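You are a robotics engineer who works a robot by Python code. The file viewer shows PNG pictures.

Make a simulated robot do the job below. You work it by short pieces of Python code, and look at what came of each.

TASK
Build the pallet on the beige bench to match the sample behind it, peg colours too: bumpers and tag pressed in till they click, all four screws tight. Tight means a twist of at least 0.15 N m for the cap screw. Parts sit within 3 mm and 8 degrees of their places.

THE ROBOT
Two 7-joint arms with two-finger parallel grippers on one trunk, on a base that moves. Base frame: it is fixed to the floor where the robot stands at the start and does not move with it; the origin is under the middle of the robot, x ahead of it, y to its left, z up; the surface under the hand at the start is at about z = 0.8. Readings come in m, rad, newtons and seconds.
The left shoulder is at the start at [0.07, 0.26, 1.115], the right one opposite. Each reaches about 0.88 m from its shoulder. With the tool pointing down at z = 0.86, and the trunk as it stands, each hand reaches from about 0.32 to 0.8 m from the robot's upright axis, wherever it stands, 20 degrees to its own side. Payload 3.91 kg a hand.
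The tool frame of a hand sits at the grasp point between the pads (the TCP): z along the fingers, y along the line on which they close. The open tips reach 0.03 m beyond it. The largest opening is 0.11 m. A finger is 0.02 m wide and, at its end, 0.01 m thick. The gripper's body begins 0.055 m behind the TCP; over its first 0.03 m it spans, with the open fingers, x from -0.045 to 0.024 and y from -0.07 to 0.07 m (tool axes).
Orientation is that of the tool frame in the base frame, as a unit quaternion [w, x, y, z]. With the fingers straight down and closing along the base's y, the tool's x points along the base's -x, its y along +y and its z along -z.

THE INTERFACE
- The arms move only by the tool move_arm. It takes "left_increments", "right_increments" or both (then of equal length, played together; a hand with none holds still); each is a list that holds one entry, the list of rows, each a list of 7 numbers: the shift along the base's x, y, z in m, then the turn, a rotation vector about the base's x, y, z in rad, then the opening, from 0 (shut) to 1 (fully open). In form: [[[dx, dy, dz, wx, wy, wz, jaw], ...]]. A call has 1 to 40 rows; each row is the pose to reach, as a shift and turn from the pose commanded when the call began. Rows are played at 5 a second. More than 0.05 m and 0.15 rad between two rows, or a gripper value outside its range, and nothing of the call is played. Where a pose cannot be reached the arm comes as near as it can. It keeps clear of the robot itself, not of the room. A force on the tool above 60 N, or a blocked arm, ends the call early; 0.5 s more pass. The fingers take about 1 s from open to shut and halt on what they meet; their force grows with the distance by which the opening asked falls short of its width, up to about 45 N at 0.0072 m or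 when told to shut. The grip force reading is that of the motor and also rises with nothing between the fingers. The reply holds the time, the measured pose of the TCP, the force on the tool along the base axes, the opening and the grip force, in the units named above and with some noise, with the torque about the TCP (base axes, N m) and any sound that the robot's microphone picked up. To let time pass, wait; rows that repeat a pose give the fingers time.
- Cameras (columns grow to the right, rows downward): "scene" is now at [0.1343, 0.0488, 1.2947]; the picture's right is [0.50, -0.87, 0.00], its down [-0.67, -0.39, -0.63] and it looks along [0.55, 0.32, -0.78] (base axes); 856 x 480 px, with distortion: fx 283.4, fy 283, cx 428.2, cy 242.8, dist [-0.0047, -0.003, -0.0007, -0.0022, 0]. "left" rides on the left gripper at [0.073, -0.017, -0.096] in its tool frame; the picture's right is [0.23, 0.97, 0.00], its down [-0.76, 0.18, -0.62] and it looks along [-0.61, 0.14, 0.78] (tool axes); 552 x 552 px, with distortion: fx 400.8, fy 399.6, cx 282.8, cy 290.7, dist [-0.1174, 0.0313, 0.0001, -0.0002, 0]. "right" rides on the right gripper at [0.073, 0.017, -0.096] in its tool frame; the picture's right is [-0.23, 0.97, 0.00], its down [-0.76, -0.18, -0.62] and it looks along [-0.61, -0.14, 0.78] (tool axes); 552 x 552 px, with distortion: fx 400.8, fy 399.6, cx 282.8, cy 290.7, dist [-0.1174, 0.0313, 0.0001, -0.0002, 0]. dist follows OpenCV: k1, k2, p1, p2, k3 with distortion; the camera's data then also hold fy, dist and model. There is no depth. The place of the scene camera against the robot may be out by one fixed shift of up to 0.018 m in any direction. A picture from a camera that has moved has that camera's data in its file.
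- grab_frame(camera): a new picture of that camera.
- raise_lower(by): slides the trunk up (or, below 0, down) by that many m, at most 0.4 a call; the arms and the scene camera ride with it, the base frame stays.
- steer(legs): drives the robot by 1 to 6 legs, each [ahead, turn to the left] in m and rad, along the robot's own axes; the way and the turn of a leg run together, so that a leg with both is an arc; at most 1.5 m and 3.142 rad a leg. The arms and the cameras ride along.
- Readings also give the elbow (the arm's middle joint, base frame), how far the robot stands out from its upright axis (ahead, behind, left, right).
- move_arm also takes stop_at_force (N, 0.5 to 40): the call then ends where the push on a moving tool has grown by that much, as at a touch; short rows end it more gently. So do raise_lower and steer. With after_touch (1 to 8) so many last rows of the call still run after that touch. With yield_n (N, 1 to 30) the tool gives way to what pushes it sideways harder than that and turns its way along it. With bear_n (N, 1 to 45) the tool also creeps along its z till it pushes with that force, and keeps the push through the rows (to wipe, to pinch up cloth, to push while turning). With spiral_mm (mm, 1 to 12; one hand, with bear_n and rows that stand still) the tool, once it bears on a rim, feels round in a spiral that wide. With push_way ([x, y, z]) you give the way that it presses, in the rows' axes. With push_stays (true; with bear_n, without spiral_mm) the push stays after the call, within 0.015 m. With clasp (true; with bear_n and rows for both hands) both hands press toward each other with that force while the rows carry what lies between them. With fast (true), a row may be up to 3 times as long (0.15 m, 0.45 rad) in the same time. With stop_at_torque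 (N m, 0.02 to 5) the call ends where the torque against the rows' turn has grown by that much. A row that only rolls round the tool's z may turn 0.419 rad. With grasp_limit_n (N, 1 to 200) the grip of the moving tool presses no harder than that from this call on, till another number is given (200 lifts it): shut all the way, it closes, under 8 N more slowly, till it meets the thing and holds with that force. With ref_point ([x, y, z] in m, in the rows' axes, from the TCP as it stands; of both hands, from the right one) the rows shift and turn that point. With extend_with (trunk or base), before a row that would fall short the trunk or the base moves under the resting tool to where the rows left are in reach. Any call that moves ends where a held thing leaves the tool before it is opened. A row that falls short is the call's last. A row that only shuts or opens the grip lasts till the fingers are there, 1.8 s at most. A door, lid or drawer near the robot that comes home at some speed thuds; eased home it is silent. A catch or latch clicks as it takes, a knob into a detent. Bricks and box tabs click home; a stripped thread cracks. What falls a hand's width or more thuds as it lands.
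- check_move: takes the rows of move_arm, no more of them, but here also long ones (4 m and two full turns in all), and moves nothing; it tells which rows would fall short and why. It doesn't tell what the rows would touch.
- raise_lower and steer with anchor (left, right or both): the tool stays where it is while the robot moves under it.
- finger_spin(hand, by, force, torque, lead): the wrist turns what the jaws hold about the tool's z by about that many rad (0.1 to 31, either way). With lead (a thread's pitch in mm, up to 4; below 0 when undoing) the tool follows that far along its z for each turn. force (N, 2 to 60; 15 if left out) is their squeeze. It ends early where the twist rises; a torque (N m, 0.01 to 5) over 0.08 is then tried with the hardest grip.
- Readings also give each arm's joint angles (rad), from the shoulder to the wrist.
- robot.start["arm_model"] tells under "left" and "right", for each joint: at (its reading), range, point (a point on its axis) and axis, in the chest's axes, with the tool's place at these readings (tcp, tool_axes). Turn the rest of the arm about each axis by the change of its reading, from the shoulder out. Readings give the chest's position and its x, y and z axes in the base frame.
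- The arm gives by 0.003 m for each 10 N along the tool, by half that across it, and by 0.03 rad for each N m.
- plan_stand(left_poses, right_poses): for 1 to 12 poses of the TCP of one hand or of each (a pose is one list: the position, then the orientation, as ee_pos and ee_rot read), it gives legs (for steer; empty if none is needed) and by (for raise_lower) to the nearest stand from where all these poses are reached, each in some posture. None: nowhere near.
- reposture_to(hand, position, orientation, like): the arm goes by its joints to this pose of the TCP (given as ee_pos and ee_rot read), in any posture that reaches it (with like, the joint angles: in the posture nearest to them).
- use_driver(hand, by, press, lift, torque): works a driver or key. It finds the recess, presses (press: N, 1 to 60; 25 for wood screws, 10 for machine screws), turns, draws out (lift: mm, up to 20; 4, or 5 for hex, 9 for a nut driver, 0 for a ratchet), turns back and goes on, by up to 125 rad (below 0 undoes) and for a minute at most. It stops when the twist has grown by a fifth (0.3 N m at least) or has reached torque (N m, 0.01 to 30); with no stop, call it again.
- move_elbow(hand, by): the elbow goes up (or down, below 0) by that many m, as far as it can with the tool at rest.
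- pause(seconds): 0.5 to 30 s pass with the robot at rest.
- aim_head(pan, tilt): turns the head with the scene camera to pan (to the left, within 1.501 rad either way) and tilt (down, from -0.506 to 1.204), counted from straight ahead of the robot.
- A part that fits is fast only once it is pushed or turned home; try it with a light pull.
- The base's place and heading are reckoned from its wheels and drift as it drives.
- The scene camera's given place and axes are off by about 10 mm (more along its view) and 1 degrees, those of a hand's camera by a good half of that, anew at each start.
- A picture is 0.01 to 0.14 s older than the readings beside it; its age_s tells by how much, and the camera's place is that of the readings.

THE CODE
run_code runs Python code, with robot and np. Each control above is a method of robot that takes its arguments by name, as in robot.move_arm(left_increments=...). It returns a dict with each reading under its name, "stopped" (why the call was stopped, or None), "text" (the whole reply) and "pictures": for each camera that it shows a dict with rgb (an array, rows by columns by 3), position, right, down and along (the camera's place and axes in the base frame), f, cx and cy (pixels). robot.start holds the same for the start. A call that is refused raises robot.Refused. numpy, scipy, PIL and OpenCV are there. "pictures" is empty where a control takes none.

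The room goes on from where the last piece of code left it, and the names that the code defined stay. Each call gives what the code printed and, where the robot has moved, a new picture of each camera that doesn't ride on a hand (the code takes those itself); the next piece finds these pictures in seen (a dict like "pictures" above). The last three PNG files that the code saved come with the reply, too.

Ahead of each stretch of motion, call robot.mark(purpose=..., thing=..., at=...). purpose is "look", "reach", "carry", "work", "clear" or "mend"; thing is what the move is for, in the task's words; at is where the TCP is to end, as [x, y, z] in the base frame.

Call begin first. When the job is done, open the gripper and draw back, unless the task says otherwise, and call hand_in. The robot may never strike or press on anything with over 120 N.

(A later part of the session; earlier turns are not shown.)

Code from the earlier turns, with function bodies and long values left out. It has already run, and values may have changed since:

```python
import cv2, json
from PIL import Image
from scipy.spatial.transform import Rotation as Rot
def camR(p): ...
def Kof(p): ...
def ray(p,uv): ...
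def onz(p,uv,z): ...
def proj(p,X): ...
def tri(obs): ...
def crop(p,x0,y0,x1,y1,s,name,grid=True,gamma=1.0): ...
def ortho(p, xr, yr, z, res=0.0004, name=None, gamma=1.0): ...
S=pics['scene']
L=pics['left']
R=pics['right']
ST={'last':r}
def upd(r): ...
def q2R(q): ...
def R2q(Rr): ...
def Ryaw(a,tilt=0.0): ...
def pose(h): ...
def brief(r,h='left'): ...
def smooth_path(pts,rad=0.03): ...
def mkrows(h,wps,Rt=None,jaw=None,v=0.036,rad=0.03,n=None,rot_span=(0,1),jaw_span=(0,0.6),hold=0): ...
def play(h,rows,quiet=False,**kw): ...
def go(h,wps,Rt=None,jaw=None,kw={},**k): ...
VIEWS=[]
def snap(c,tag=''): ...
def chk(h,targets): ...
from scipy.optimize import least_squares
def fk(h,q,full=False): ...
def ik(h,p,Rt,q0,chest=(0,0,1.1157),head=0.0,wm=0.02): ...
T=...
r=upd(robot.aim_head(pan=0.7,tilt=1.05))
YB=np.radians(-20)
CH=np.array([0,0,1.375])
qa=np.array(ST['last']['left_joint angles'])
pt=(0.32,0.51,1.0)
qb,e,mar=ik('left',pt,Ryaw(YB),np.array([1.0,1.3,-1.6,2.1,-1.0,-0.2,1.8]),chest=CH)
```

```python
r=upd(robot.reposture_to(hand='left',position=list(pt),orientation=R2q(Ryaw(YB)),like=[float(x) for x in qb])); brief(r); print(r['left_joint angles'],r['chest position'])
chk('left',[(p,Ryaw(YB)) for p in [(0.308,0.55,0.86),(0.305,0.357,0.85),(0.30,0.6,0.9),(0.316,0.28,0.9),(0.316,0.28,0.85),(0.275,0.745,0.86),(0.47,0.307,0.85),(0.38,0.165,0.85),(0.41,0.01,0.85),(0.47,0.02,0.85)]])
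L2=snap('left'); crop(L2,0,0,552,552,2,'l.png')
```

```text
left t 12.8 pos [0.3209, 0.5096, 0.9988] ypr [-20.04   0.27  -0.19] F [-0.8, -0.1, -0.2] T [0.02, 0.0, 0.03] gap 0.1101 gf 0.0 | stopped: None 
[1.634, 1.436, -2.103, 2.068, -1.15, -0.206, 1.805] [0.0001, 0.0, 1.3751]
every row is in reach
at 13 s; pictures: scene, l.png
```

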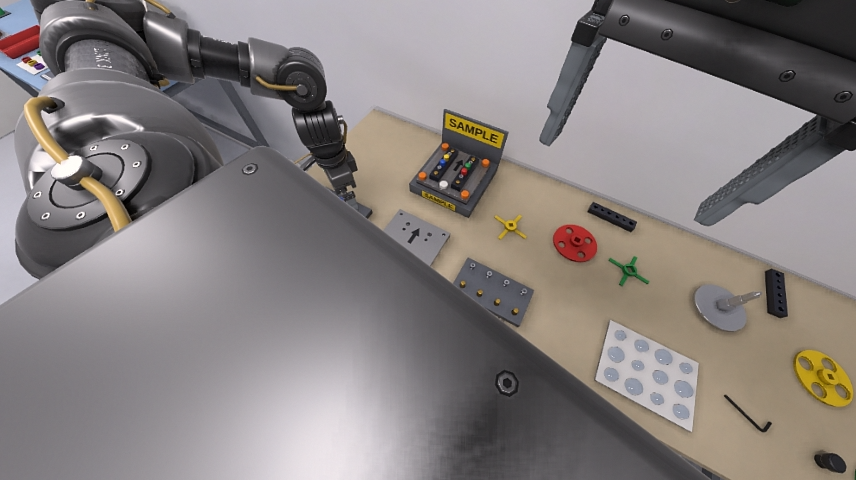

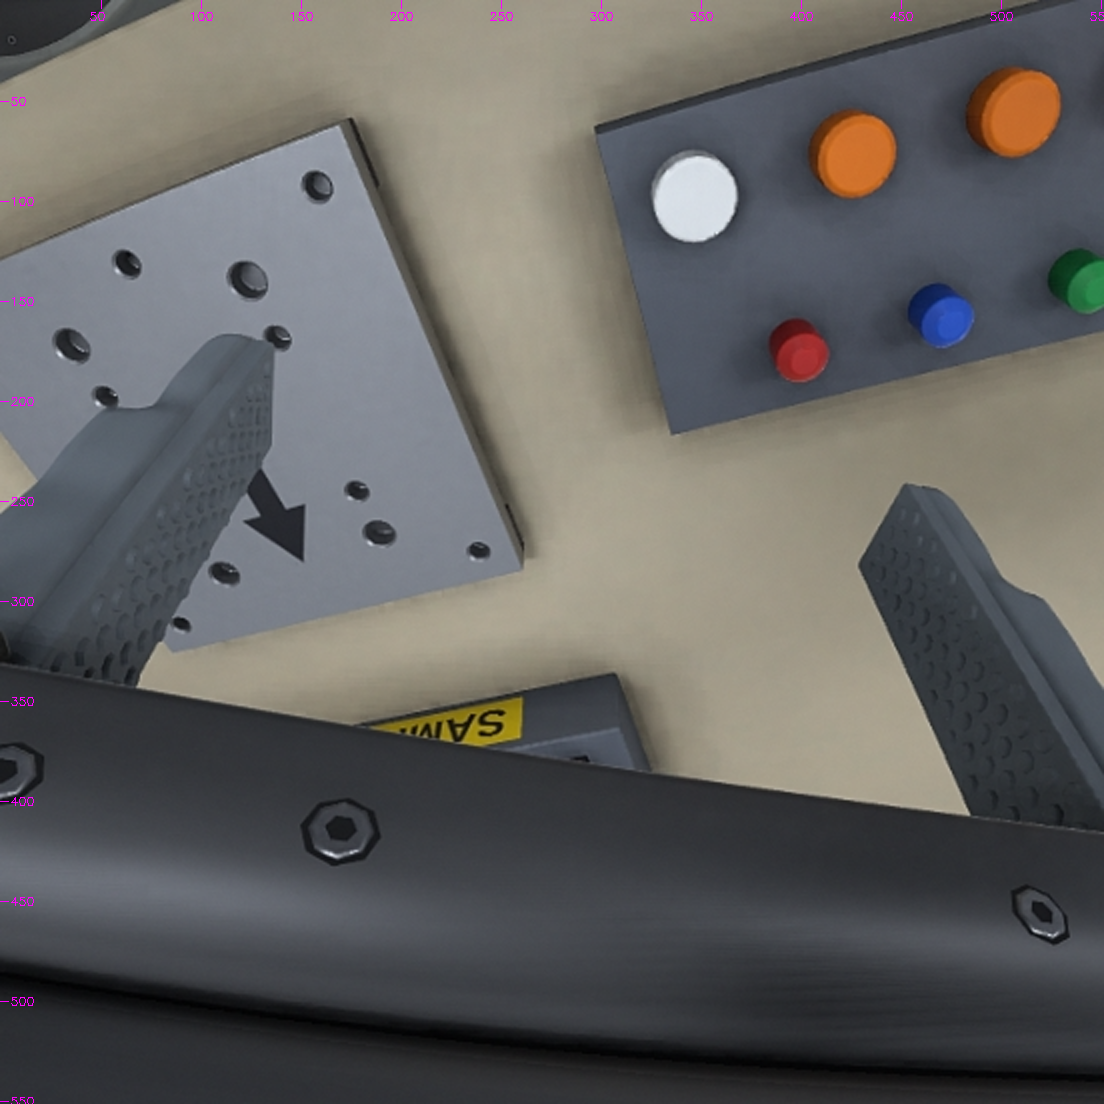

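```python
from scipy.ndimage import map_coordinates, gaussian_filter
from scipy.optimize import minimize
CORR={'left':np.zeros(6),'right':np.zeros(6),'scene':np.zeros(6)}
def cor(p,c=None):
    c=CORR[p['cam']] if c is None else c
    Rn=camR(p); U,_,Vt=np.linalg.svd(Rn); Rn=U@Vt
    Rw=Rn.T@Rot.from_rotvec(c[3:]).as_matrix()
    q=dict(p); q['position']=np.array(p['position'])+Rn.T@c[:3]; q['right'],q['down'],q['along']=Rw.T
    return q
def fproj(p,P):
    c=(np.asarray(P,float)-np.array(p['position']))@camR(p).T
    x=c[...,0]/c[...,2];y=c[...,1]/c[...,2];k1,k2,p1,p2,k3=p['dist'];r2=x*x+y*y;f=1+k1*r2+k2*r2*r2
    return np.stack([p['f']*(x*f+2*p1*x*y+p2*(r2+2*x*x))+p['cx'],p['fy']*(y*f+p1*(r2+2*y*y)+2*p2*x*y)+p['cy']],-1)
def samp(p,P):
    if 'fimg' not in p: p['fimg']=p['rgb'].astype(np.float32)
    uv=fproj(p,P); sh=uv.shape[:-1]
    o=cv2.remap(p['fimg'],uv[...,0].reshape(-1,1).astype(np.float32),uv[...,1].reshape(-1,1).astype(np.float32),cv2.INTER_CUBIC) if uv[...,0].size<32000 else None
    return o.reshape(*sh,3)
def fitcirc(p,C,r,search=0.002,rfree=0.0,ang=None,sat=25.,show=None):
    # p: corrected view; circle level at z=C[2]; returns centre (3D on that plane), radius, score
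    C=np.array(C,float); th=np.linspace(0,2*np.pi,72,endpoint=False) if ang is None else np.radians(np.linspace(ang[0],ang[1],60))
    D=np.stack([np.cos(th),np.sin(th),0*th],1); px=np.linalg.norm(C-p['position'])/p['f']*0.8
    def sc(x):
        c=C+[x[0],x[1],0]; rr=r+(x[2] if rfree else 0)
        g=np.linalg.norm(samp(p,c+D*(rr+px))-samp(p,c+D*(rr-px)),axis=-1)/1.73
        return -np.mean(g/(g+sat))
    best=None; st=max(px*0.7,search/8)
    for dx in np.arange(-search,search+1e-9,st):
        for dy in np.arange(-search,search+1e-9,st):
            for dr in ([0] if not rfree else [-rfree,0,rfree]):
                s=sc([dx,dy,dr])
                if best is None or s<best[0]: best=(s,[dx,dy,dr])
    x0=np.array(best[1])*1000
    s=minimize(lambda x:sc(x/1000),x0,method='Nelder-Mead',options={'initial_simplex':x0+np.vstack([np.zeros(3),np.eye(3)*0.25]),'xatol':0.01,'fatol':1e-5})
    x=s.x/1000; return C+[x[0],x[1],0], r+(x[2] if rfree else 0), -s.fun
def tile(p,C,r,half=None,px=200,gamma=0.8,extra=()):
    half=half or r*2; res=2*half/px
    im=ortho(p,(C[0]-half,C[0]+half),(C[1]-half,C[1]+half),C[2],res,gamma=gamma)[:px,:px].copy()
    for a in np.linspace(0,2*np.pi,24,endpoint=False):
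        cv2.circle(im,(int(round(px/2+r/res*np.cos(a))),int(round(px/2+r/res*np.sin(a)))),1,(255,0,0),-1)
    cv2.circle(im,(px//2,px//2),1,(255,0,0),-1)
    return im
def sheet(tiles,name,cols=7):
    h,w=tiles[0].shape[:2]; rows=(len(tiles)+cols-1)//cols; o=np.zeros((rows*h,cols*w,3),np.uint8)
    for i,t in enumerate(tiles): o[i//cols*h:i//cols*h+t.shape[0],i%cols*w:i%cols*w+t.shape[1]]=t
    Image.fromarray(o).save(name)
HOLES={'bNL':(-.076,.076,.005),'bNR':(-.076,-.076,.005),'bFL':(.076,.076,.005),'bFR':(.076,-.076,.005),'tag':(-.076,0,.005),
 'dNL':(-.056,.038,.007),'dNR':(-.056,-.038,.007),'dFL':(.056,.038,.007),'dFR':(.056,-.038,.007),
 'sNL':(-.034,.038,.005),'sNR':(-.034,-.038,.005),'sFL':(.034,.038,.005),'sFR':(.034,-.038,.005)}
PL=np.array([0.380,0.369,0.818,np.radians(9.6)])
def pw(u,v,dz=0,P=None):
    P=PL if P is None else P; c,s=np.cos(P[3]),np.sin(P[3]); return np.array([P[0]+c*u-s*v,P[1]+s*u+c*v,P[2]+dz])
OBS=[]  # (view id, name, uv)
man={'bNL':(158.5,92.5),'tag':(63.5,131.5),'dNL':(123.5,139.5),'dNR':(35.5,172),'sFL':(178,245),'dFL':(189.5,266.3),'bFL':(239.5,275),'dFR':(112,286.5),'bFR':(90.5,312),'sNR':(52.5,198)}
tl=[]
for v,names in ((L,list(HOLES)),(L2,list(man))):
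    pc=cor(v)
    for k in names:
        u_,v_,rr=HOLES[k]; C0=pw(u_,v_) if v is L else onz(pc,man[k],PL[2])
        C,rf,s=fitcirc(pc,C0,rr,search=0.002); tl.append(tile(pc,C,rf)); OBS.append((v['id'],k,fproj(pc,C)))
sheet(tl,'a.png')
for k in man:
    print(k,tri([(VIEWS[i],uv) for i,n,uv in OBS if n==k]))
for k,a,b in (('tagtop',(414,86.5),(347,99)),('b1',(463.5,92.5),(427,78)),('red',(424,150.3),(400.5,179))):
    print(k,tri([(L,a),(L2,b)]))
```

```text
bNL (array([0.29160696, 0.43147752, 0.8119405 ]), [array([-0. ,  0.1]), array([-0. , -0.1])])
tag (array([0.30571778, 0.35658826, 0.81400357]), [array([-0. ,  0.1]), array([-0. , -0.1])])
dNL (array([0.31848699, 0.39780473, 0.81292893]), [array([-0. ,  0.2]), array([-0.1, -0.2])])
dNR (array([0.33111565, 0.32177791, 0.81461521]), [array([-0.,  0.]), array([ 0., -0.])])
sFL (array([0.40893409, 0.41324413, 0.81373492]), [array([0. , 0.3]), array([-0.2, -0.3])])
dFL (array([0.4309891 , 0.41695525, 0.81393481]), [array([0. , 0.2]), array([-0.2, -0.2])])
bFL (array([0.44537552, 0.45786453, 0.81386971]), [array([0.1, 0.3]), array([-0.3, -0.4])])
dFR (array([0.4435537 , 0.3405959 , 0.81452356]), [array([0. , 0.2]), array([-0.2, -0.2])])
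bFR (array([0.47091357, 0.3069631 , 0.81431453]), [array([0.1, 0.2]), array([-0.2, -0.2])])
sNR (array([0.35334772, 0.32526804, 0.81416898]), [array([-0.,  0.]), array([-0., -0.])])
tagtop (array([0.30815906, 0.55387565, 0.82672832]), [array([-0. ,  0.2]), array([-0.1, -0.3])])
b1 (array([0.30057453, 0.6049862 , 0.82393154]), [array([0.1, 0.3]), array([-0.3, -0.5])])
red (array([0.36349226, 0.58801621, 0.83220985]), [array([0.5, 0.9]), array([-1.1, -1. ])])
at 13 s; pictures: a.png
```

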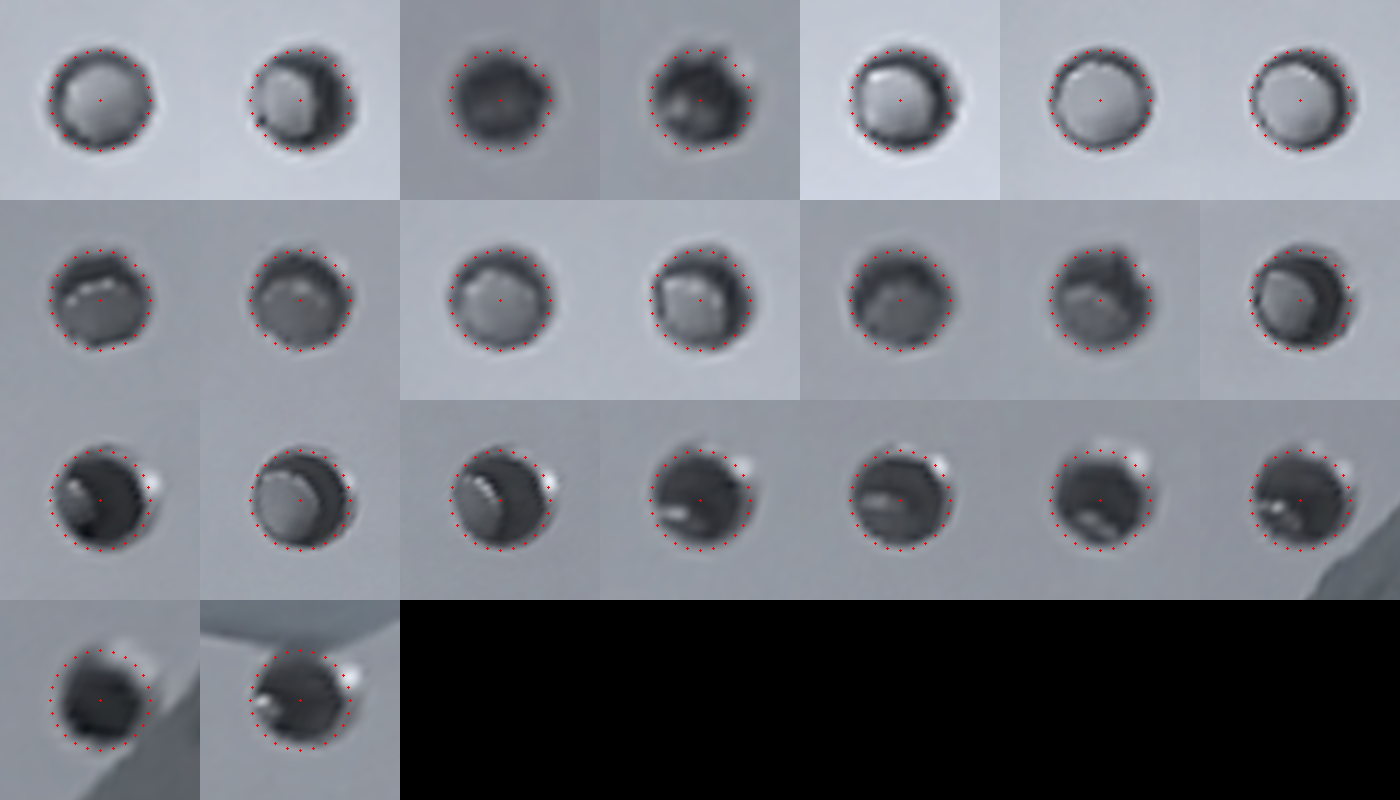

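```python
r=go('left',[(0.308,0.554,0.892)],Ryaw(YB),jaw=0.40,jaw_span=(0,0.9))
L3=snap('left'); crop(L3,0,0,552,552,2,'l.png')
crop(L2,60,150,180,270,8,'a.png',gamma=0.7); crop(L2,400,225,520,345,8,'b.png',gamma=0.7)
```

```text
left t 14.4 pos [0.307, 0.5551, 0.8925] ypr [-20.15  -0.27   0.19] F [0.1, 0.3, -0.4] T [-0.02, 0.0, 0.02] gap 0.044 gf 0.1 | stopped: None ["left joints allow a turn about the tool's z of: [4.538, -1.396]"]
at 14 s; pictures: scene, l.png, a.png, b.png
```

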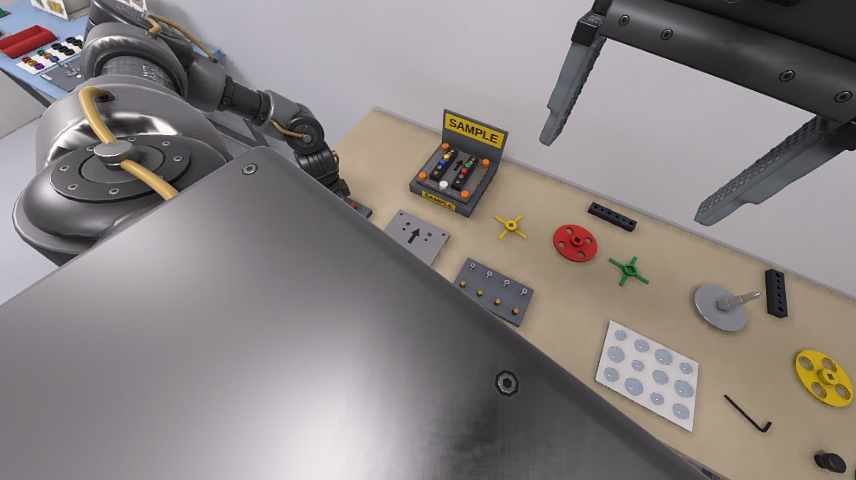

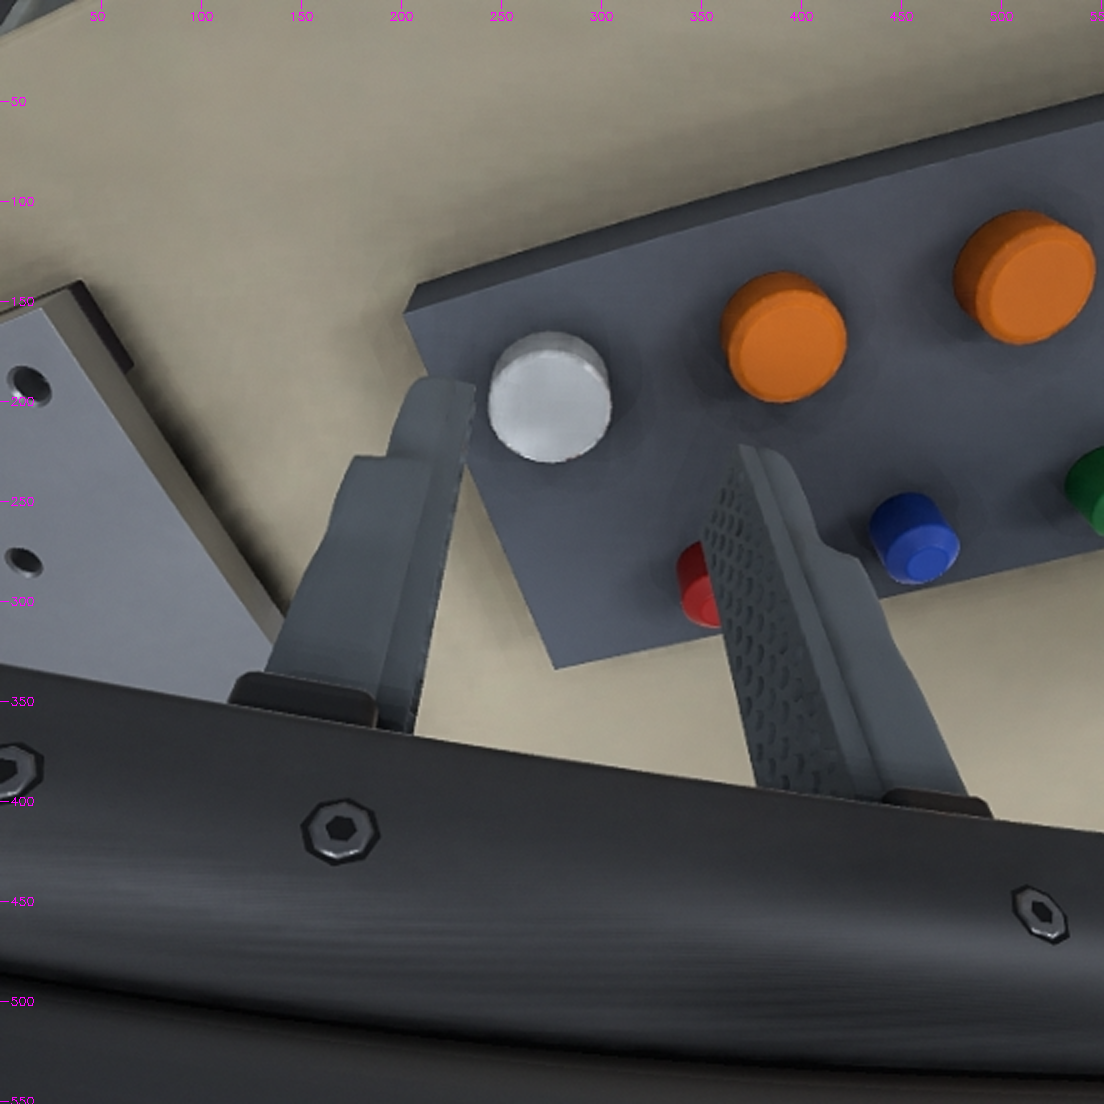

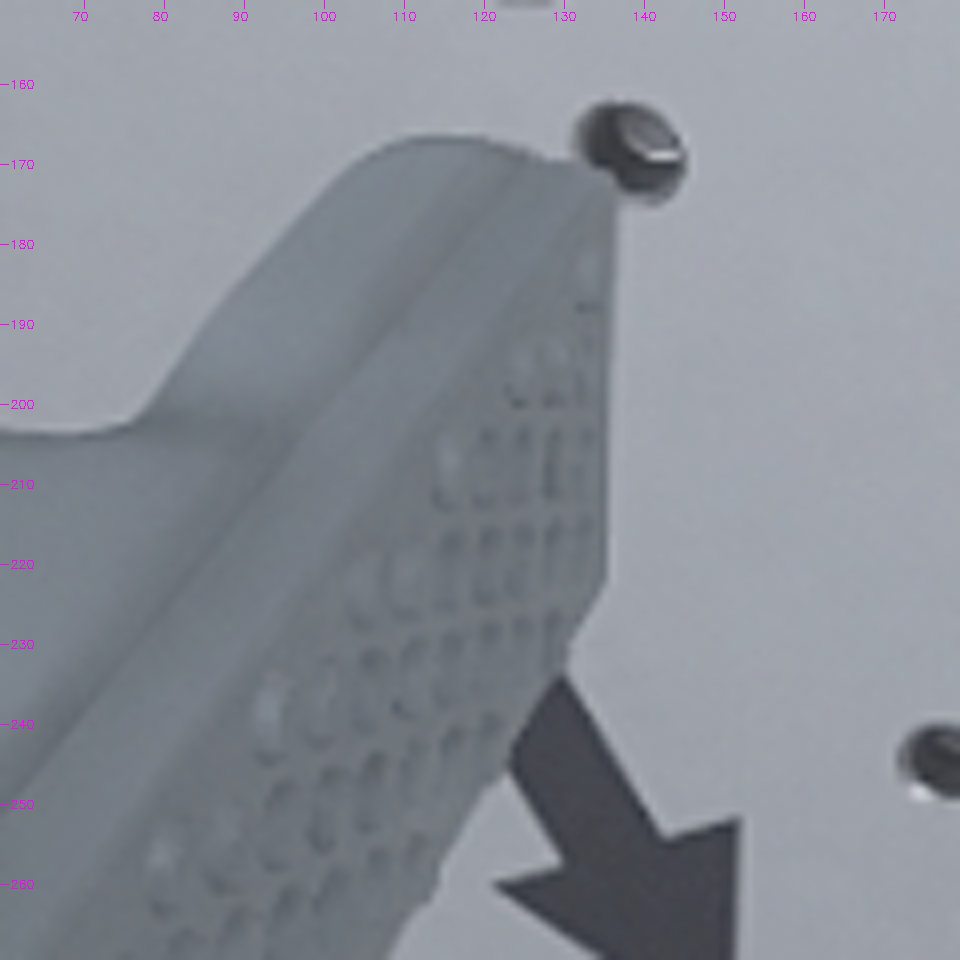

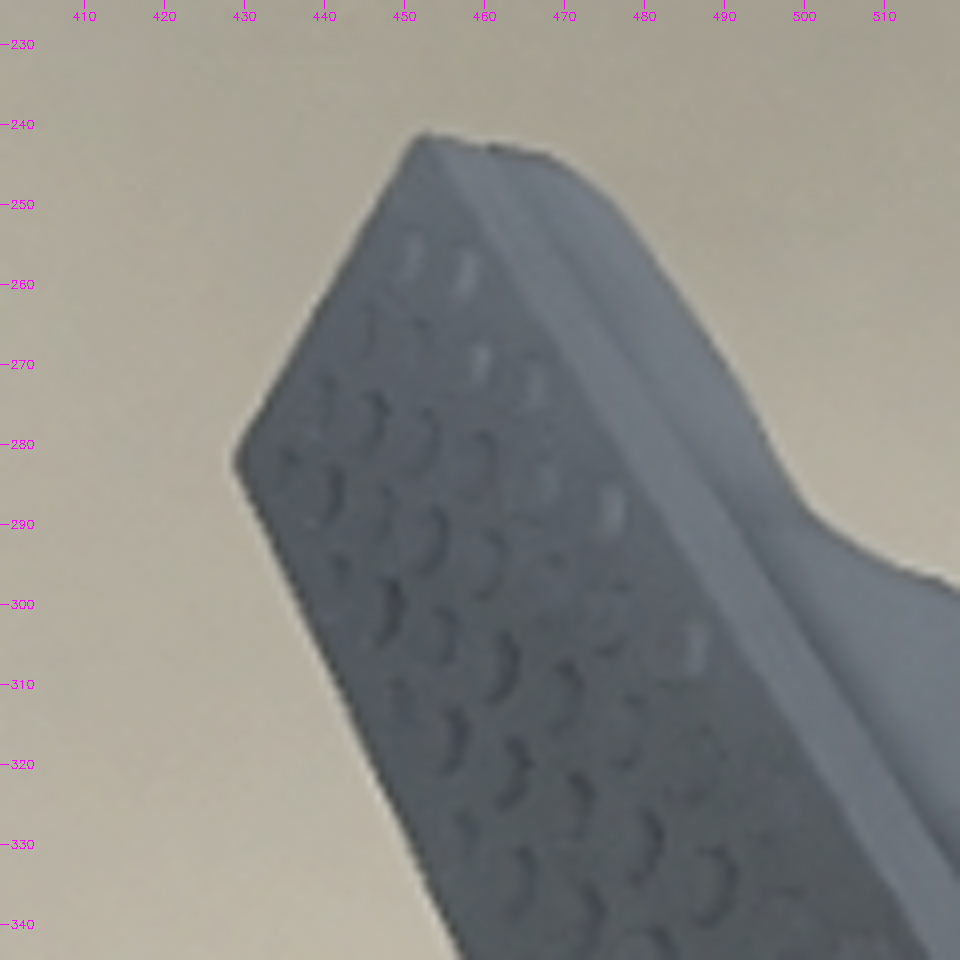

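```python
crop(L3,190,170,290,270,9,'a.png',gamma=0.7); crop(L3,325,200,425,300,9,'b.png',gamma=0.7)
for v in VIEWS:
    if v['cam']=='left':
        print(v['id'],np.round(v['Rt'].inv().apply(v['position']-v['tcp']),4),np.round(v['Rt'].inv().apply(camR(v)),4).tolist())
```

```text
1 [ 0.0719 -0.0164 -0.0965] [[0.2288, 0.9735, 0.0019], [-0.7615, 0.1801, -0.6226], [-0.6065, 0.1408, 0.7826]]
4 [ 0.0719 -0.0163 -0.0964] [[0.2287, 0.9736, 0.0021], [-0.7616, 0.1802, -0.6225], [-0.6064, 0.1407, 0.7827]]
5 [ 0.074  -0.0151 -0.0966] [[0.2273, 0.9738, -0.0013], [-0.7615, 0.1769, -0.6235], [-0.6069, 0.1427, 0.7818]]
6 [ 0.0732 -0.0165 -0.0959] [[0.2268, 0.9739, 0.0011], [-0.7625, 0.1783, -0.6218], [-0.6058, 0.1403, 0.7831]]
at 14 s; pictures: a.png, b.png
```

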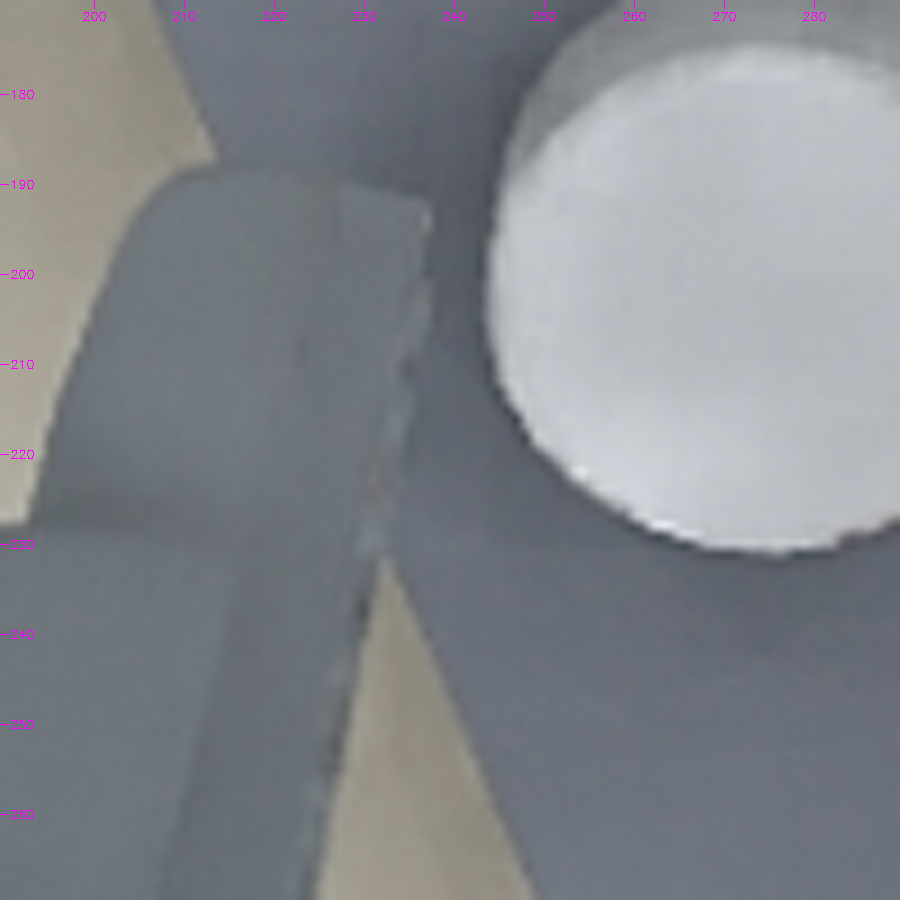

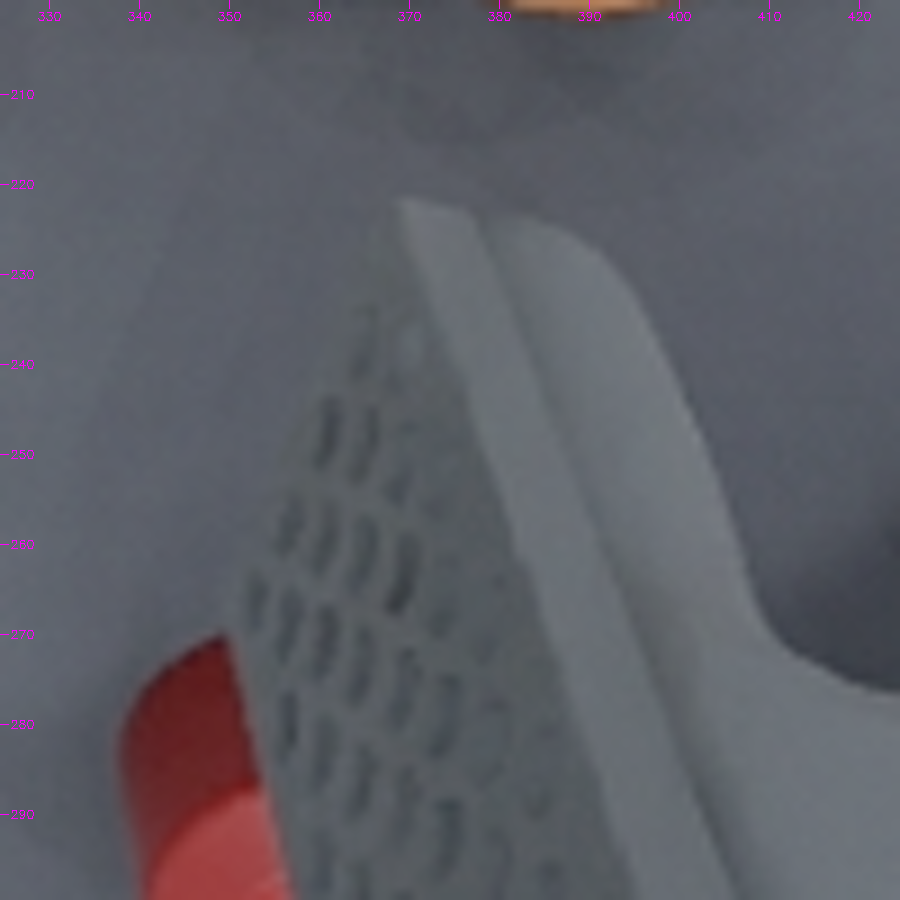

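```python
MP={'left':np.array([0.073,-0.0163,-0.0963])}
Rm=np.array([[0.228,0.9737,0.001],[-0.7618,0.179,-0.6225],[-0.6063,0.141,0.7826]]);U,_,Vt=np.linalg.svd(Rm);MR={'left':U@Vt}
def toolview(h,c=None):
    p=dict(L if h=='left' else R); p['position']=MP[h]; p['right'],p['down'],p['along']=MR[h]; return cor(p,c)
def toolpose(v):
    h=v['cam']; Rn=camR(v);U,_,Vt=np.linalg.svd(Rn);Rn=U@Vt
    Rt=Rn.T@MR[h]; return np.array(v['position'])-Rt@MP[h],Rot.from_matrix(Rt)
FOBS={'left':[(0.1101,1,-1,(137,171.3)),(0.1101,-1,-1,(135.3,222.3)),(0.1101,1,1,(451.8,240.6)),(0.1101,-1,1,(428.4,282)),(0.044,1,-1,(237.6,191.8)),(0.044,1,1,(368.3,221.2)),(0.044,-1,1,(348.9,267.5))]}
LM={'tagtop':np.array([0.308,0.554,0.827]),'b1':np.array([0.3005,0.605,0.828]),'b2':np.array([0.292,0.655,0.828])}
RAD={'tagtop':0.013,'b1':0.012,'b2':0.012}
tl=[]
man3={'bNL':(14.5,192.5),'sNL':(11.5,280.5)}
pc=cor(L3)
for k in man3:
    C,rf,s=fitcirc(pc,onz(pc,man3[k],0.814),0.005); tl.append(tile(pc,C,rf)); OBS.append((L3['id'],k,fproj(pc,C)))
mant={L['id']:{'tagtop':(414,86.5),'b1':(463.5,92.5),'b2':(512,98)},L2['id']:{'tagtop':(347,99),'b1':(427,78),'b2':(508.5,57)},L3['id']:{'tagtop':(274.5,202.5),'b1':(392.5,172.5),'b2':(514.5,144)}}
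for i in mant:
    pc=cor(VIEWS[i])
    for k in mant[i]:
        C,rf,s=fitcirc(pc,onz(pc,mant[i][k],LM[k][2]),RAD[k],rfree=0.0005); tl.append(tile(pc,C,rf,half=0.018)); OBS.append((i,k,fproj(pc,C))); print(i,k,np.round(C,4),round(rf,4),round(s,2))
sheet(tl,'a.png',6)
def BA(verbose=True,h='left',minid=0):
    global PL
    obs=[o for o in OBS if VIEWS[o[0]]['cam']==h and o[0]>=minid]
    names=sorted({o[1] for o in obs if o[1] not in HOLES})
    x0=np.r_[CORR[h],PL,1.0,0.01,0.0,np.ravel([LM[k] for k in names])]
    def f(x,ret=False):
        c=x[:6];P=x[6:10];sc,w,go_=x[10:13];lm={k:x[13+3*i:16+3*i] for i,k in enumerate(names)}
        cv={i:cor(VIEWS[i],c) for i in {o[0] for o in obs}}; res=[]
        for i,k,uv in obs:
            X=pw(HOLES[k][0]*sc,HOLES[k][1]*sc,0,P) if k in HOLES else lm[k]
            res.append((fproj(cv[i],X)-uv)/0.5)
        tv=toolview(h,c)
        for g,sx,sy,uv in FOBS[h]: res.append((fproj(tv,[sx*w,sy*(g/2+go_),0.03])-uv)/0.6)
        if ret: return np.array(res)
        return np.r_[np.ravel(res),c[:3]/0.005,c[3:]/0.01,(sc-1)/0.02,go_/0.0005,(w-0.01)/0.001]
    s=least_squares(f,x0,loss='soft_l1',x_scale='jac'); x=s.x
    sd=np.sqrt(np.diag(np.linalg.inv(s.jac.T@s.jac)))
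    CORR[h]=x[:6]; PL=x[6:10].copy()
    for i,k in enumerate(names): LM[k]=x[13+3*i:16+3*i].copy()
    if verbose:
        print('corr mm',np.round(x[:3]*1e3,2),'deg',np.round(np.degrees(x[3:6]),2),'sd',np.round(sd[:3]*1e3,2),np.round(np.degrees(sd[3:6]),2))
        print('plate',np.round(PL[:3],4),round(np.degrees(PL[3]),2),'sd',np.round(sd[6:9]*1e3,2),'scale,w,go',np.round(x[10:13],4))
        for i,k in enumerate(names): print(k,np.round(LM[k],4),np.round(sd[13+3*i:16+3*i]*1e3,2))
        rs=f(x,True); print('rms px',np.sqrt((rs[:len(obs)]**2).mean())*0.5,'finger res',np.round(rs[len(obs):]*0.6,1).tolist())
        print([(o[0],o[1],np.round(q*0.5,1).tolist()) for o,q in zip(obs,rs) if np.abs(q).max()>1.6])
    return x
x=BA()
print(toolpose(L3)[0],L3['tcp'])
```

```text
1 tagtop [0.3083 0.553  0.827 ] 0.0131 0.84
1 b1 [0.2998 0.6029 0.828 ] 0.012 0.7
1 b2 [0.2912 0.6531 0.828 ] 0.012 0.7
5 tagtop [0.3087 0.5542 0.827 ] 0.0132 0.82
5 b1 [0.3002 0.6046 0.828 ] 0.0121 0.69
5 b2 [0.2917 0.6551 0.828 ] 0.0121 0.68
6 tagtop [0.3109 0.5515 0.827 ] 0.0136 0.73
6 b1 [0.3024 0.6032 0.828 ] 0.0125 0.63
6 b2 [0.2938 0.6549 0.828 ] 0.0125 0.61
corr mm [-7.37  0.98  6.32] deg [ 0.08  0.8  -0.53] sd [0.38 0.39 0.89] [0.13 0.15 0.17]
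plate [0.3848 0.3678 0.8152] 10.68 sd [0.83 0.62 0.95] scale,w,go [9.975e-01 9.700e-03 6.000e-04]
b1 [0.3006 0.5946 0.8349] [0.85 0.55 1.93]
b2 [0.2915 0.6422 0.836 ] [0.87 1.29 2.21]
tagtop [0.3097 0.5465 0.833 ] [0.82 0.27 1.68]
rms px 1.0434942874917261 finger res [[-0.1, -1.3], [-0.4, -0.2], [0.2, 1.3], [-0.3, 1.2], [0.6, -0.1], [-0.6, 0.2], [-0.2, -1.4]]
[(1, 'bNR', [-0.4, 1.1]), (1, 'bFL', [0.9, -1.3]), (1, 'bFR', [-0.2, -0.9]), (1, 'tag', [-0.1, -1.1]), (5, 'bNL', [0.2, 1.6]), (5, 'tag', [-1.6, 0.0]), (5, 'dNL', [-1.1, 1.2]), (5, 'dNR', [-0.3, 1.4]), (5, 'dFR', [-0.0, 0.8]), (5, 'bFR', [-1.5, 0.5]), (5, 'sNR', [-0.4, 1.3]), (6, 'bNL', [5.1, -1.3]), (6, 'sNL', [2.5, -1.8]), (5, 'tagtop', [-1.3, 0.7]), (5, 'b1', [-1.6, 0.7]), (5, 'b2', [-1.9, 0.5])]
[0.30660125 0.55489924 0.89204913] [0.307  0.5551 0.8925]
at 14 s; pictures: a.png
```

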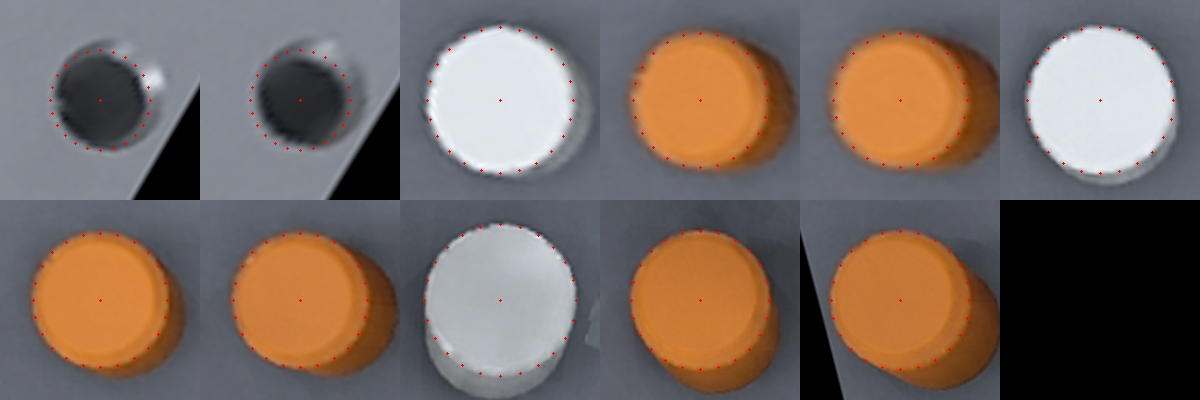

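```python
for v in VIEWS:
    if v['cam']=='left' and 'raw' not in v: v['raw']={k:np.array(v[k]) for k in ('position','right','down','along')}
def setsrc(v,src):
    h=v['cam']
    if src=='cam': v.update(v['raw'])
    else:
        v['position']=v['tcp']+v['Rt'].apply(MP[h]); v['right'],v['down'],v['along']=v['Rt'].apply(MR[h])
for src in ('ee','cam'):
    for v in VIEWS:
        if v['cam']=='left': setsrc(v,src)
    print(src); x=BA()
FO=FOBS['left']; FOBS['left']=[]
for src in ('ee','cam'):
    for v in VIEWS:
        if v['cam']=='left': setsrc(v,src)
    print(src,'no fingers'); x=BA()
FOBS['left']=FO
```

```text
ee
corr mm [-7.28  1.24  5.04] deg [ 0.11  0.69 -0.18] sd [0.34 0.25 0.75] [0.09 0.12 0.11]
plate [0.3812 0.3685 0.82  ] 10.19 sd [0.62 0.55 0.74] scale,w,go [9.85e-01 9.80e-03 9.00e-04]
b1 [0.2998 0.5942 0.8383] [0.63 0.42 1.45]
b2 [0.291  0.6411 0.8398] [0.65 0.91 1.67]
tagtop [0.3088 0.5466 0.8355] [0.59 0.3  1.23]
rms px 0.7036943325204075 finger res [[0.0, -0.2], [0.0, 0.8], [-0.0, 0.2], [-0.2, 0.2], [-0.1, 0.1], [-0.3, -0.2], [0.4, -1.7]]
[(1, 'bNL', [0.4, 1.0]), (1, 'bNR', [-0.3, 1.2]), (1, 'bFL', [0.4, -1.4]), (1, 'bFR', [-0.4, -1.1]), (5, 'bNL', [1.6, 0.8]), (5, 'tag', [-0.8, -1.0]), (5, 'bFR', [-1.6, 0.5]), (6, 'sNL', [-1.7, -0.8]), (1, 'b2', [-1.0, -0.6]), (5, 'tagtop', [1.8, 0.3]), (5, 'b1', [1.8, 0.2]), (5, 'b2', [1.3, 0.1])]
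cam
corr mm [-7.37  0.98  6.32] deg [ 0.08  0.8  -0.53] sd [0.38 0.39 0.89] [0.13 0.15 0.17]
plate [0.3848 0.3678 0.8152] 10.68 sd [0.83 0.62 0.95] scale,w,go [9.975e-01 9.700e-03 6.000e-04]
b1 [0.3006 0.5946 0.8349] [0.85 0.55 1.93]
b2 [0.2915 0.6422 0.836 ] [0.87 1.29 2.21]
tagtop [0.3097 0.5465 0.833 ] [0.82 0.27 1.68]
rms px 1.0434949651682794 finger res [[-0.1, -1.3], [-0.4, -0.2], [0.2, 1.3], [-0.3, 1.2], [0.6, -0.1], [-0.6, 0.2], [-0.2, -1.4]]
[(1, 'bNR', [-0.4, 1.1]), (1, 'bFL', [0.9, -1.3]), (1, 'bFR', [-0.2, -0.9]), (1, 'tag', [-0.1, -1.1]), (5, 'bNL', [0.2, 1.6]), (5, 'tag', [-1.6, 0.0]), (5, 'dNL', [-1.1, 1.2]), (5, 'dNR', [-0.3, 1.4]), (5, 'dFR', [-0.0, 0.8]), (5, 'bFR', [-1.5, 0.5]), (5, 'sNR', [-0.4, 1.3]), (6, 'bNL', [5.1, -1.3]), (6, 'sNL', [2.5, -1.8]), (5, 'tagtop', [-1.3, 0.7]), (5, 'b1', [-1.6, 0.7]), (5, 'b2', [-1.9, 0.5])]
ee no fingers
corr mm [-0.31  1.24  0.09] deg [ 0.07 -0.12  0.67] sd [2.23 3.67 4.01] [0.19 0.35 0.35]
plate [0.3768 0.3715 0.8224] 9.11 sd [1.64 1.13 5.15] scale,w,go [ 0.9914  0.01   -0.    ]
b1 [0.3    0.6008 0.8385] [1.9  1.73 5.24]
b2 [0.2921 0.6493 0.8395] [2.18 2.11 5.3 ]
tagtop [0.3079 0.552  0.8367] [1.67 1.49 5.19]
rms px 0.6347363413472888 finger res []
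[(1, 'bNL', [0.5, 0.8]), (1, 'bNR', [-0.5, 1.3]), (1, 'bFL', [0.7, -1.2]), (1, 'tag', [-0.2, -0.8]), (5, 'bNL', [1.0, 0.4]), (5, 'tag', [-1.3, -1.2]), (5, 'bFR', [-1.6, 0.2]), (6, 'bNL', [2.2, 0.0]), (5, 'tagtop', [0.9, 0.0]), (5, 'b1', [1.3, 0.0]), (5, 'b2', [1.6, -0.2])]
cam no fingers
corr mm [ 3.56 13.3   5.67] deg [ 0.02 -0.18 -0.43] sd [2.26 7.7  8.77] [0.18 0.36 0.34]
plate [0.3916 0.3745 0.8281] 10.02 sd [ 1.34  1.14 11.57] scale,w,go [0.9903 0.01   0.    ]
b1 [0.3115 0.6015 0.8425] [ 1.82  1.74 11.56]
b2 [0.303  0.6492 0.8432] [ 2.13  2.07 11.58]
tagtop [0.3201 0.5533 0.841 ] [ 1.54  1.52 11.55]
rms px 0.5211973774630441 finger res []
[(1, 'bNR', [-0.5, 1.1]), (1, 'bFL', [0.8, -0.8]), (1, 'bFR', [-0.1, -1.1]), (1, 'tag', [-0.4, -1.0]), (5, 'tag', [-1.5, -1.2]), (5, 'dNL', [-1.0, 0.2]), (5, 'bFR', [-1.1, -0.1]), (6, 'bNL', [1.6, 0.0])]
at 14 s; pictures: none, as the robot has not moved
```

```python
for v in VIEWS:
    if v['cam']=='left': setsrc(v,'ee')
PAT=np.array([.076,.076,.076,.056,.038,.034])
def holes(pat=None):
    bu,bv,tu,du,dv,su=PAT if pat is None else pat
    return {'bNL':(-bu,bv,.005),'bNR':(-bu,-bv,.005),'bFL':(bu,bv,.005),'bFR':(bu,-bv,.005),'tag':(-tu,0,.005),
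 'dNL':(-du,dv,.007),'dNR':(-du,-dv,.007),'dFL':(du,dv,.007),'dFR':(du,-dv,.007),
 'sNL':(-su,dv,.005),'sNR':(-su,-dv,.005),'sFL':(su,dv,.005),'sFR':(su,-dv,.005)}
def dview(v,d):
    q=dict(v); Rd=Rot.from_rotvec(d[3:]); q['position']=v['tcp']+d[:3]+Rd.apply(v['position']-v['tcp']); q['right'],q['down'],q['along']=Rd.apply(camR(v)); return q
ZP={}  # name -> (z, sd) priors
def BA(verbose=True,h='left',minid=0,sp=0.0005,sr=0.0015):
    global PL,PAT,HOLES
    obs=[o for o in OBS if VIEWS[o[0]]['cam']==h and o[0]>=minid]
    names=sorted({o[1] for o in obs if o[1] not in HOLES}); ids=sorted({o[0] for o in obs}); n0=18+3*len(names)
    x0=np.r_[CORR[h],PL,PAT,0.01,0.0,np.ravel([LM[k] for k in names]),np.zeros(6*len(ids))]
    def f(x,ret=False):
        c=x[:6];P=x[6:10];H=holes(x[10:16]);w,go_=x[16:18];lm={k:x[18+3*i:21+3*i] for i,k in enumerate(names)}
        D=x[n0:].reshape(-1,6)
        cv={i:cor(dview(VIEWS[i],d),c) for i,d in zip(ids,D)}; res=[]
        for i,k,uv in obs:
            X=pw(H[k][0],H[k][1],0,P) if k in H else lm[k]
            res.append((fproj(cv[i],X)-uv)/0.5)
        tv=toolview(h,c)
        for g,sx,sy,uv in FOBS[h]: res.append((fproj(tv,[sx*w,sy*(g/2+go_),0.03])-uv)/0.6)
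        if ret: return np.array(res)
        zp=[((P[2] if k=='plate' else lm[k][2])-z)/sd for k,(z,sd) in ZP.items() if k=='plate' or k in lm]
        return np.r_[np.ravel(res),c[:3]/0.005,c[3:]/0.01,(x[10:16]-[.076,.076,.076,.056,.038,.034])/0.003,go_/0.0005,(w-0.01)/0.001,(D[:,:3]/sp).ravel(),(D[:,3:]/sr).ravel(),zp]
    s=least_squares(f,x0,loss='soft_l1',f_scale=2.0,x_scale='jac'); x=s.x
    sd=np.sqrt(np.diag(np.linalg.inv(s.jac.T@s.jac)))
    CORR[h]=x[:6].copy(); PL=x[6:10].copy(); PAT=x[10:16].copy(); HOLES=holes()
    for i,k in enumerate(names): LM[k]=x[18+3*i:21+3*i].copy()
    for i,d in zip(ids,x[n0:].reshape(-1,6)): VIEWS[i]['d']=d.copy()
    if verbose:
        print('corr mm',np.round(x[:3]*1e3,2),'deg',np.round(np.degrees(x[3:6]),2),'sd',np.round(sd[:3]*1e3,2),np.round(np.degrees(sd[3:6]),2))
        print('plate',np.round(PL[:3],4),round(np.degrees(PL[3]),2),'sd',np.round(sd[6:9]*1e3,2),'pat,w,go',np.round(x[10:18],4))
        for i,k in enumerate(names): print(k,np.round(LM[k],4),np.round(sd[18+3*i:21+3*i]*1e3,2))
        rs=f(x,True); print('rms px',np.sqrt((rs[:len(obs)]**2).mean())*0.5,'finger res',np.round(rs[len(obs):]*0.6,1).tolist())
        print([(o[0],o[1],np.round(q*0.5,1).tolist()) for o,q in zip(obs,rs) if np.abs(q).max()>2])
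        for i in ids[-6:]: print('view',i,np.round(VIEWS[i]['d'][:3]*1e3,2),np.round(np.degrees(VIEWS[i]['d'][3:]),2))
    return x
x=BA()
for v in (L,L2,L3): print(np.round((toolpose({**v,**v['raw']})[0]-v['tcp'])*1e3,2))
```

```text
corr mm [-6.59  0.77  5.24] deg [-0.06  0.44 -0.28] sd [0.49 0.42 0.7 ] [0.16 0.18 0.1 ]
plate [0.3828 0.367  0.8187] 10.08 sd [0.87 0.77 1.14] pat,w,go [0.0762 0.0747 0.0746 0.0557 0.0378 0.0339 0.0098 0.0008]
b1 [0.3016 0.5948 0.8336] [0.79 0.68 1.83]
b2 [0.2927 0.6432 0.8344] [0.85 1.23 2.26]
tagtop [0.3103 0.5461 0.8321] [0.72 0.5  1.47]
rms px 0.10130175036830297 finger res [[-0.0, -0.2], [0.1, 0.7], [0.2, 0.3], [-0.1, 0.4], [-0.0, 0.1], [-0.4, -0.2], [0.2, -1.6]]
[]
view 1 [-0.03 -0.16 -0.32] [-0.03  0.02  0.01]
view 5 [0.21 0.53 1.02] [ 0.02 -0.04  0.  ]
view 6 [-0.18 -0.33 -0.44] [ 0.01  0.01 -0.01]
[ 1.12 -0.13  0.24]
[-0.34  1.65  0.38]
[-0.4  -0.2  -0.45]
at 14 s; pictures: none, as the robot has not moved
```

```python
def cv_(v): return cor(dview(v,v.get('d',np.zeros(6))))
print(tri([(cv_(L),(388.5,52)),(cv_(L2),(297.3,63.8)),(cv_(L3),(201,156))]))
print(tri([(cv_(L),(370,165.5)),(cv_(L2),(335.5,217)),(cv_(L3),(277,334))]))
def drawcirc(im,p,C,r,x0,y0,s,col=(255,0,0),n=48):
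    th=np.linspace(0,2*np.pi,n,endpoint=False); uv=fproj(p,np.array(C)+r*np.stack([np.cos(th),np.sin(th),0*th],1))
    for u,w in uv: cv2.circle(im,(int(round((u-x0+.5)*s)),int(round((w-y0+.5)*s))),1,col,-1)
def overlay(p,box,s,circs,name,gamma=0.7):
    im=crop(p,*box,s,name,gamma=gamma); cols=[(255,0,0),(0,255,0),(0,128,255),(255,255,0),(255,0,255),(0,255,255)]
    for i,(C,r) in enumerate(circs): drawcirc(im,p,C,r,box[0],box[1],s,cols[i%6])
    Image.fromarray(im).save(name)
pc=cv_(L3)
overlay(pc,(230,120,440,250),6,[(LM['tagtop'],0.013),(LM['tagtop']-[0,0,0.010],0.013),(LM['b1'],0.012),(LM['b1']-[0,0,0.012],0.012)],'a.png')
overlay(cv_(L),(395,60,552,180),8,[(LM['tagtop'],0.013),(LM['tagtop']-[0,0,0.010],0.013),(LM['b1'],0.012),(LM['b1']-[0,0,0.012],0.012),(LM['b2'],0.012),(LM['b2']-[0,0,0.012],0.012)],'b.png')
crop(S,180,180,320,260,8,'c.png',gamma=0.7)
```

```text
(array([0.28958657, 0.51692854, 0.81857787]), [array([0.7, 0.7]), array([-0.7,  1.6]), array([-1.1, -2.9])])
(array([0.39730681, 0.53675208, 0.82136319]), [array([-0.4, -0.4]), array([0.3, 0.1]), array([0.4, 0.4])])
at 14 s; pictures: a.png, b.png, c.png
```

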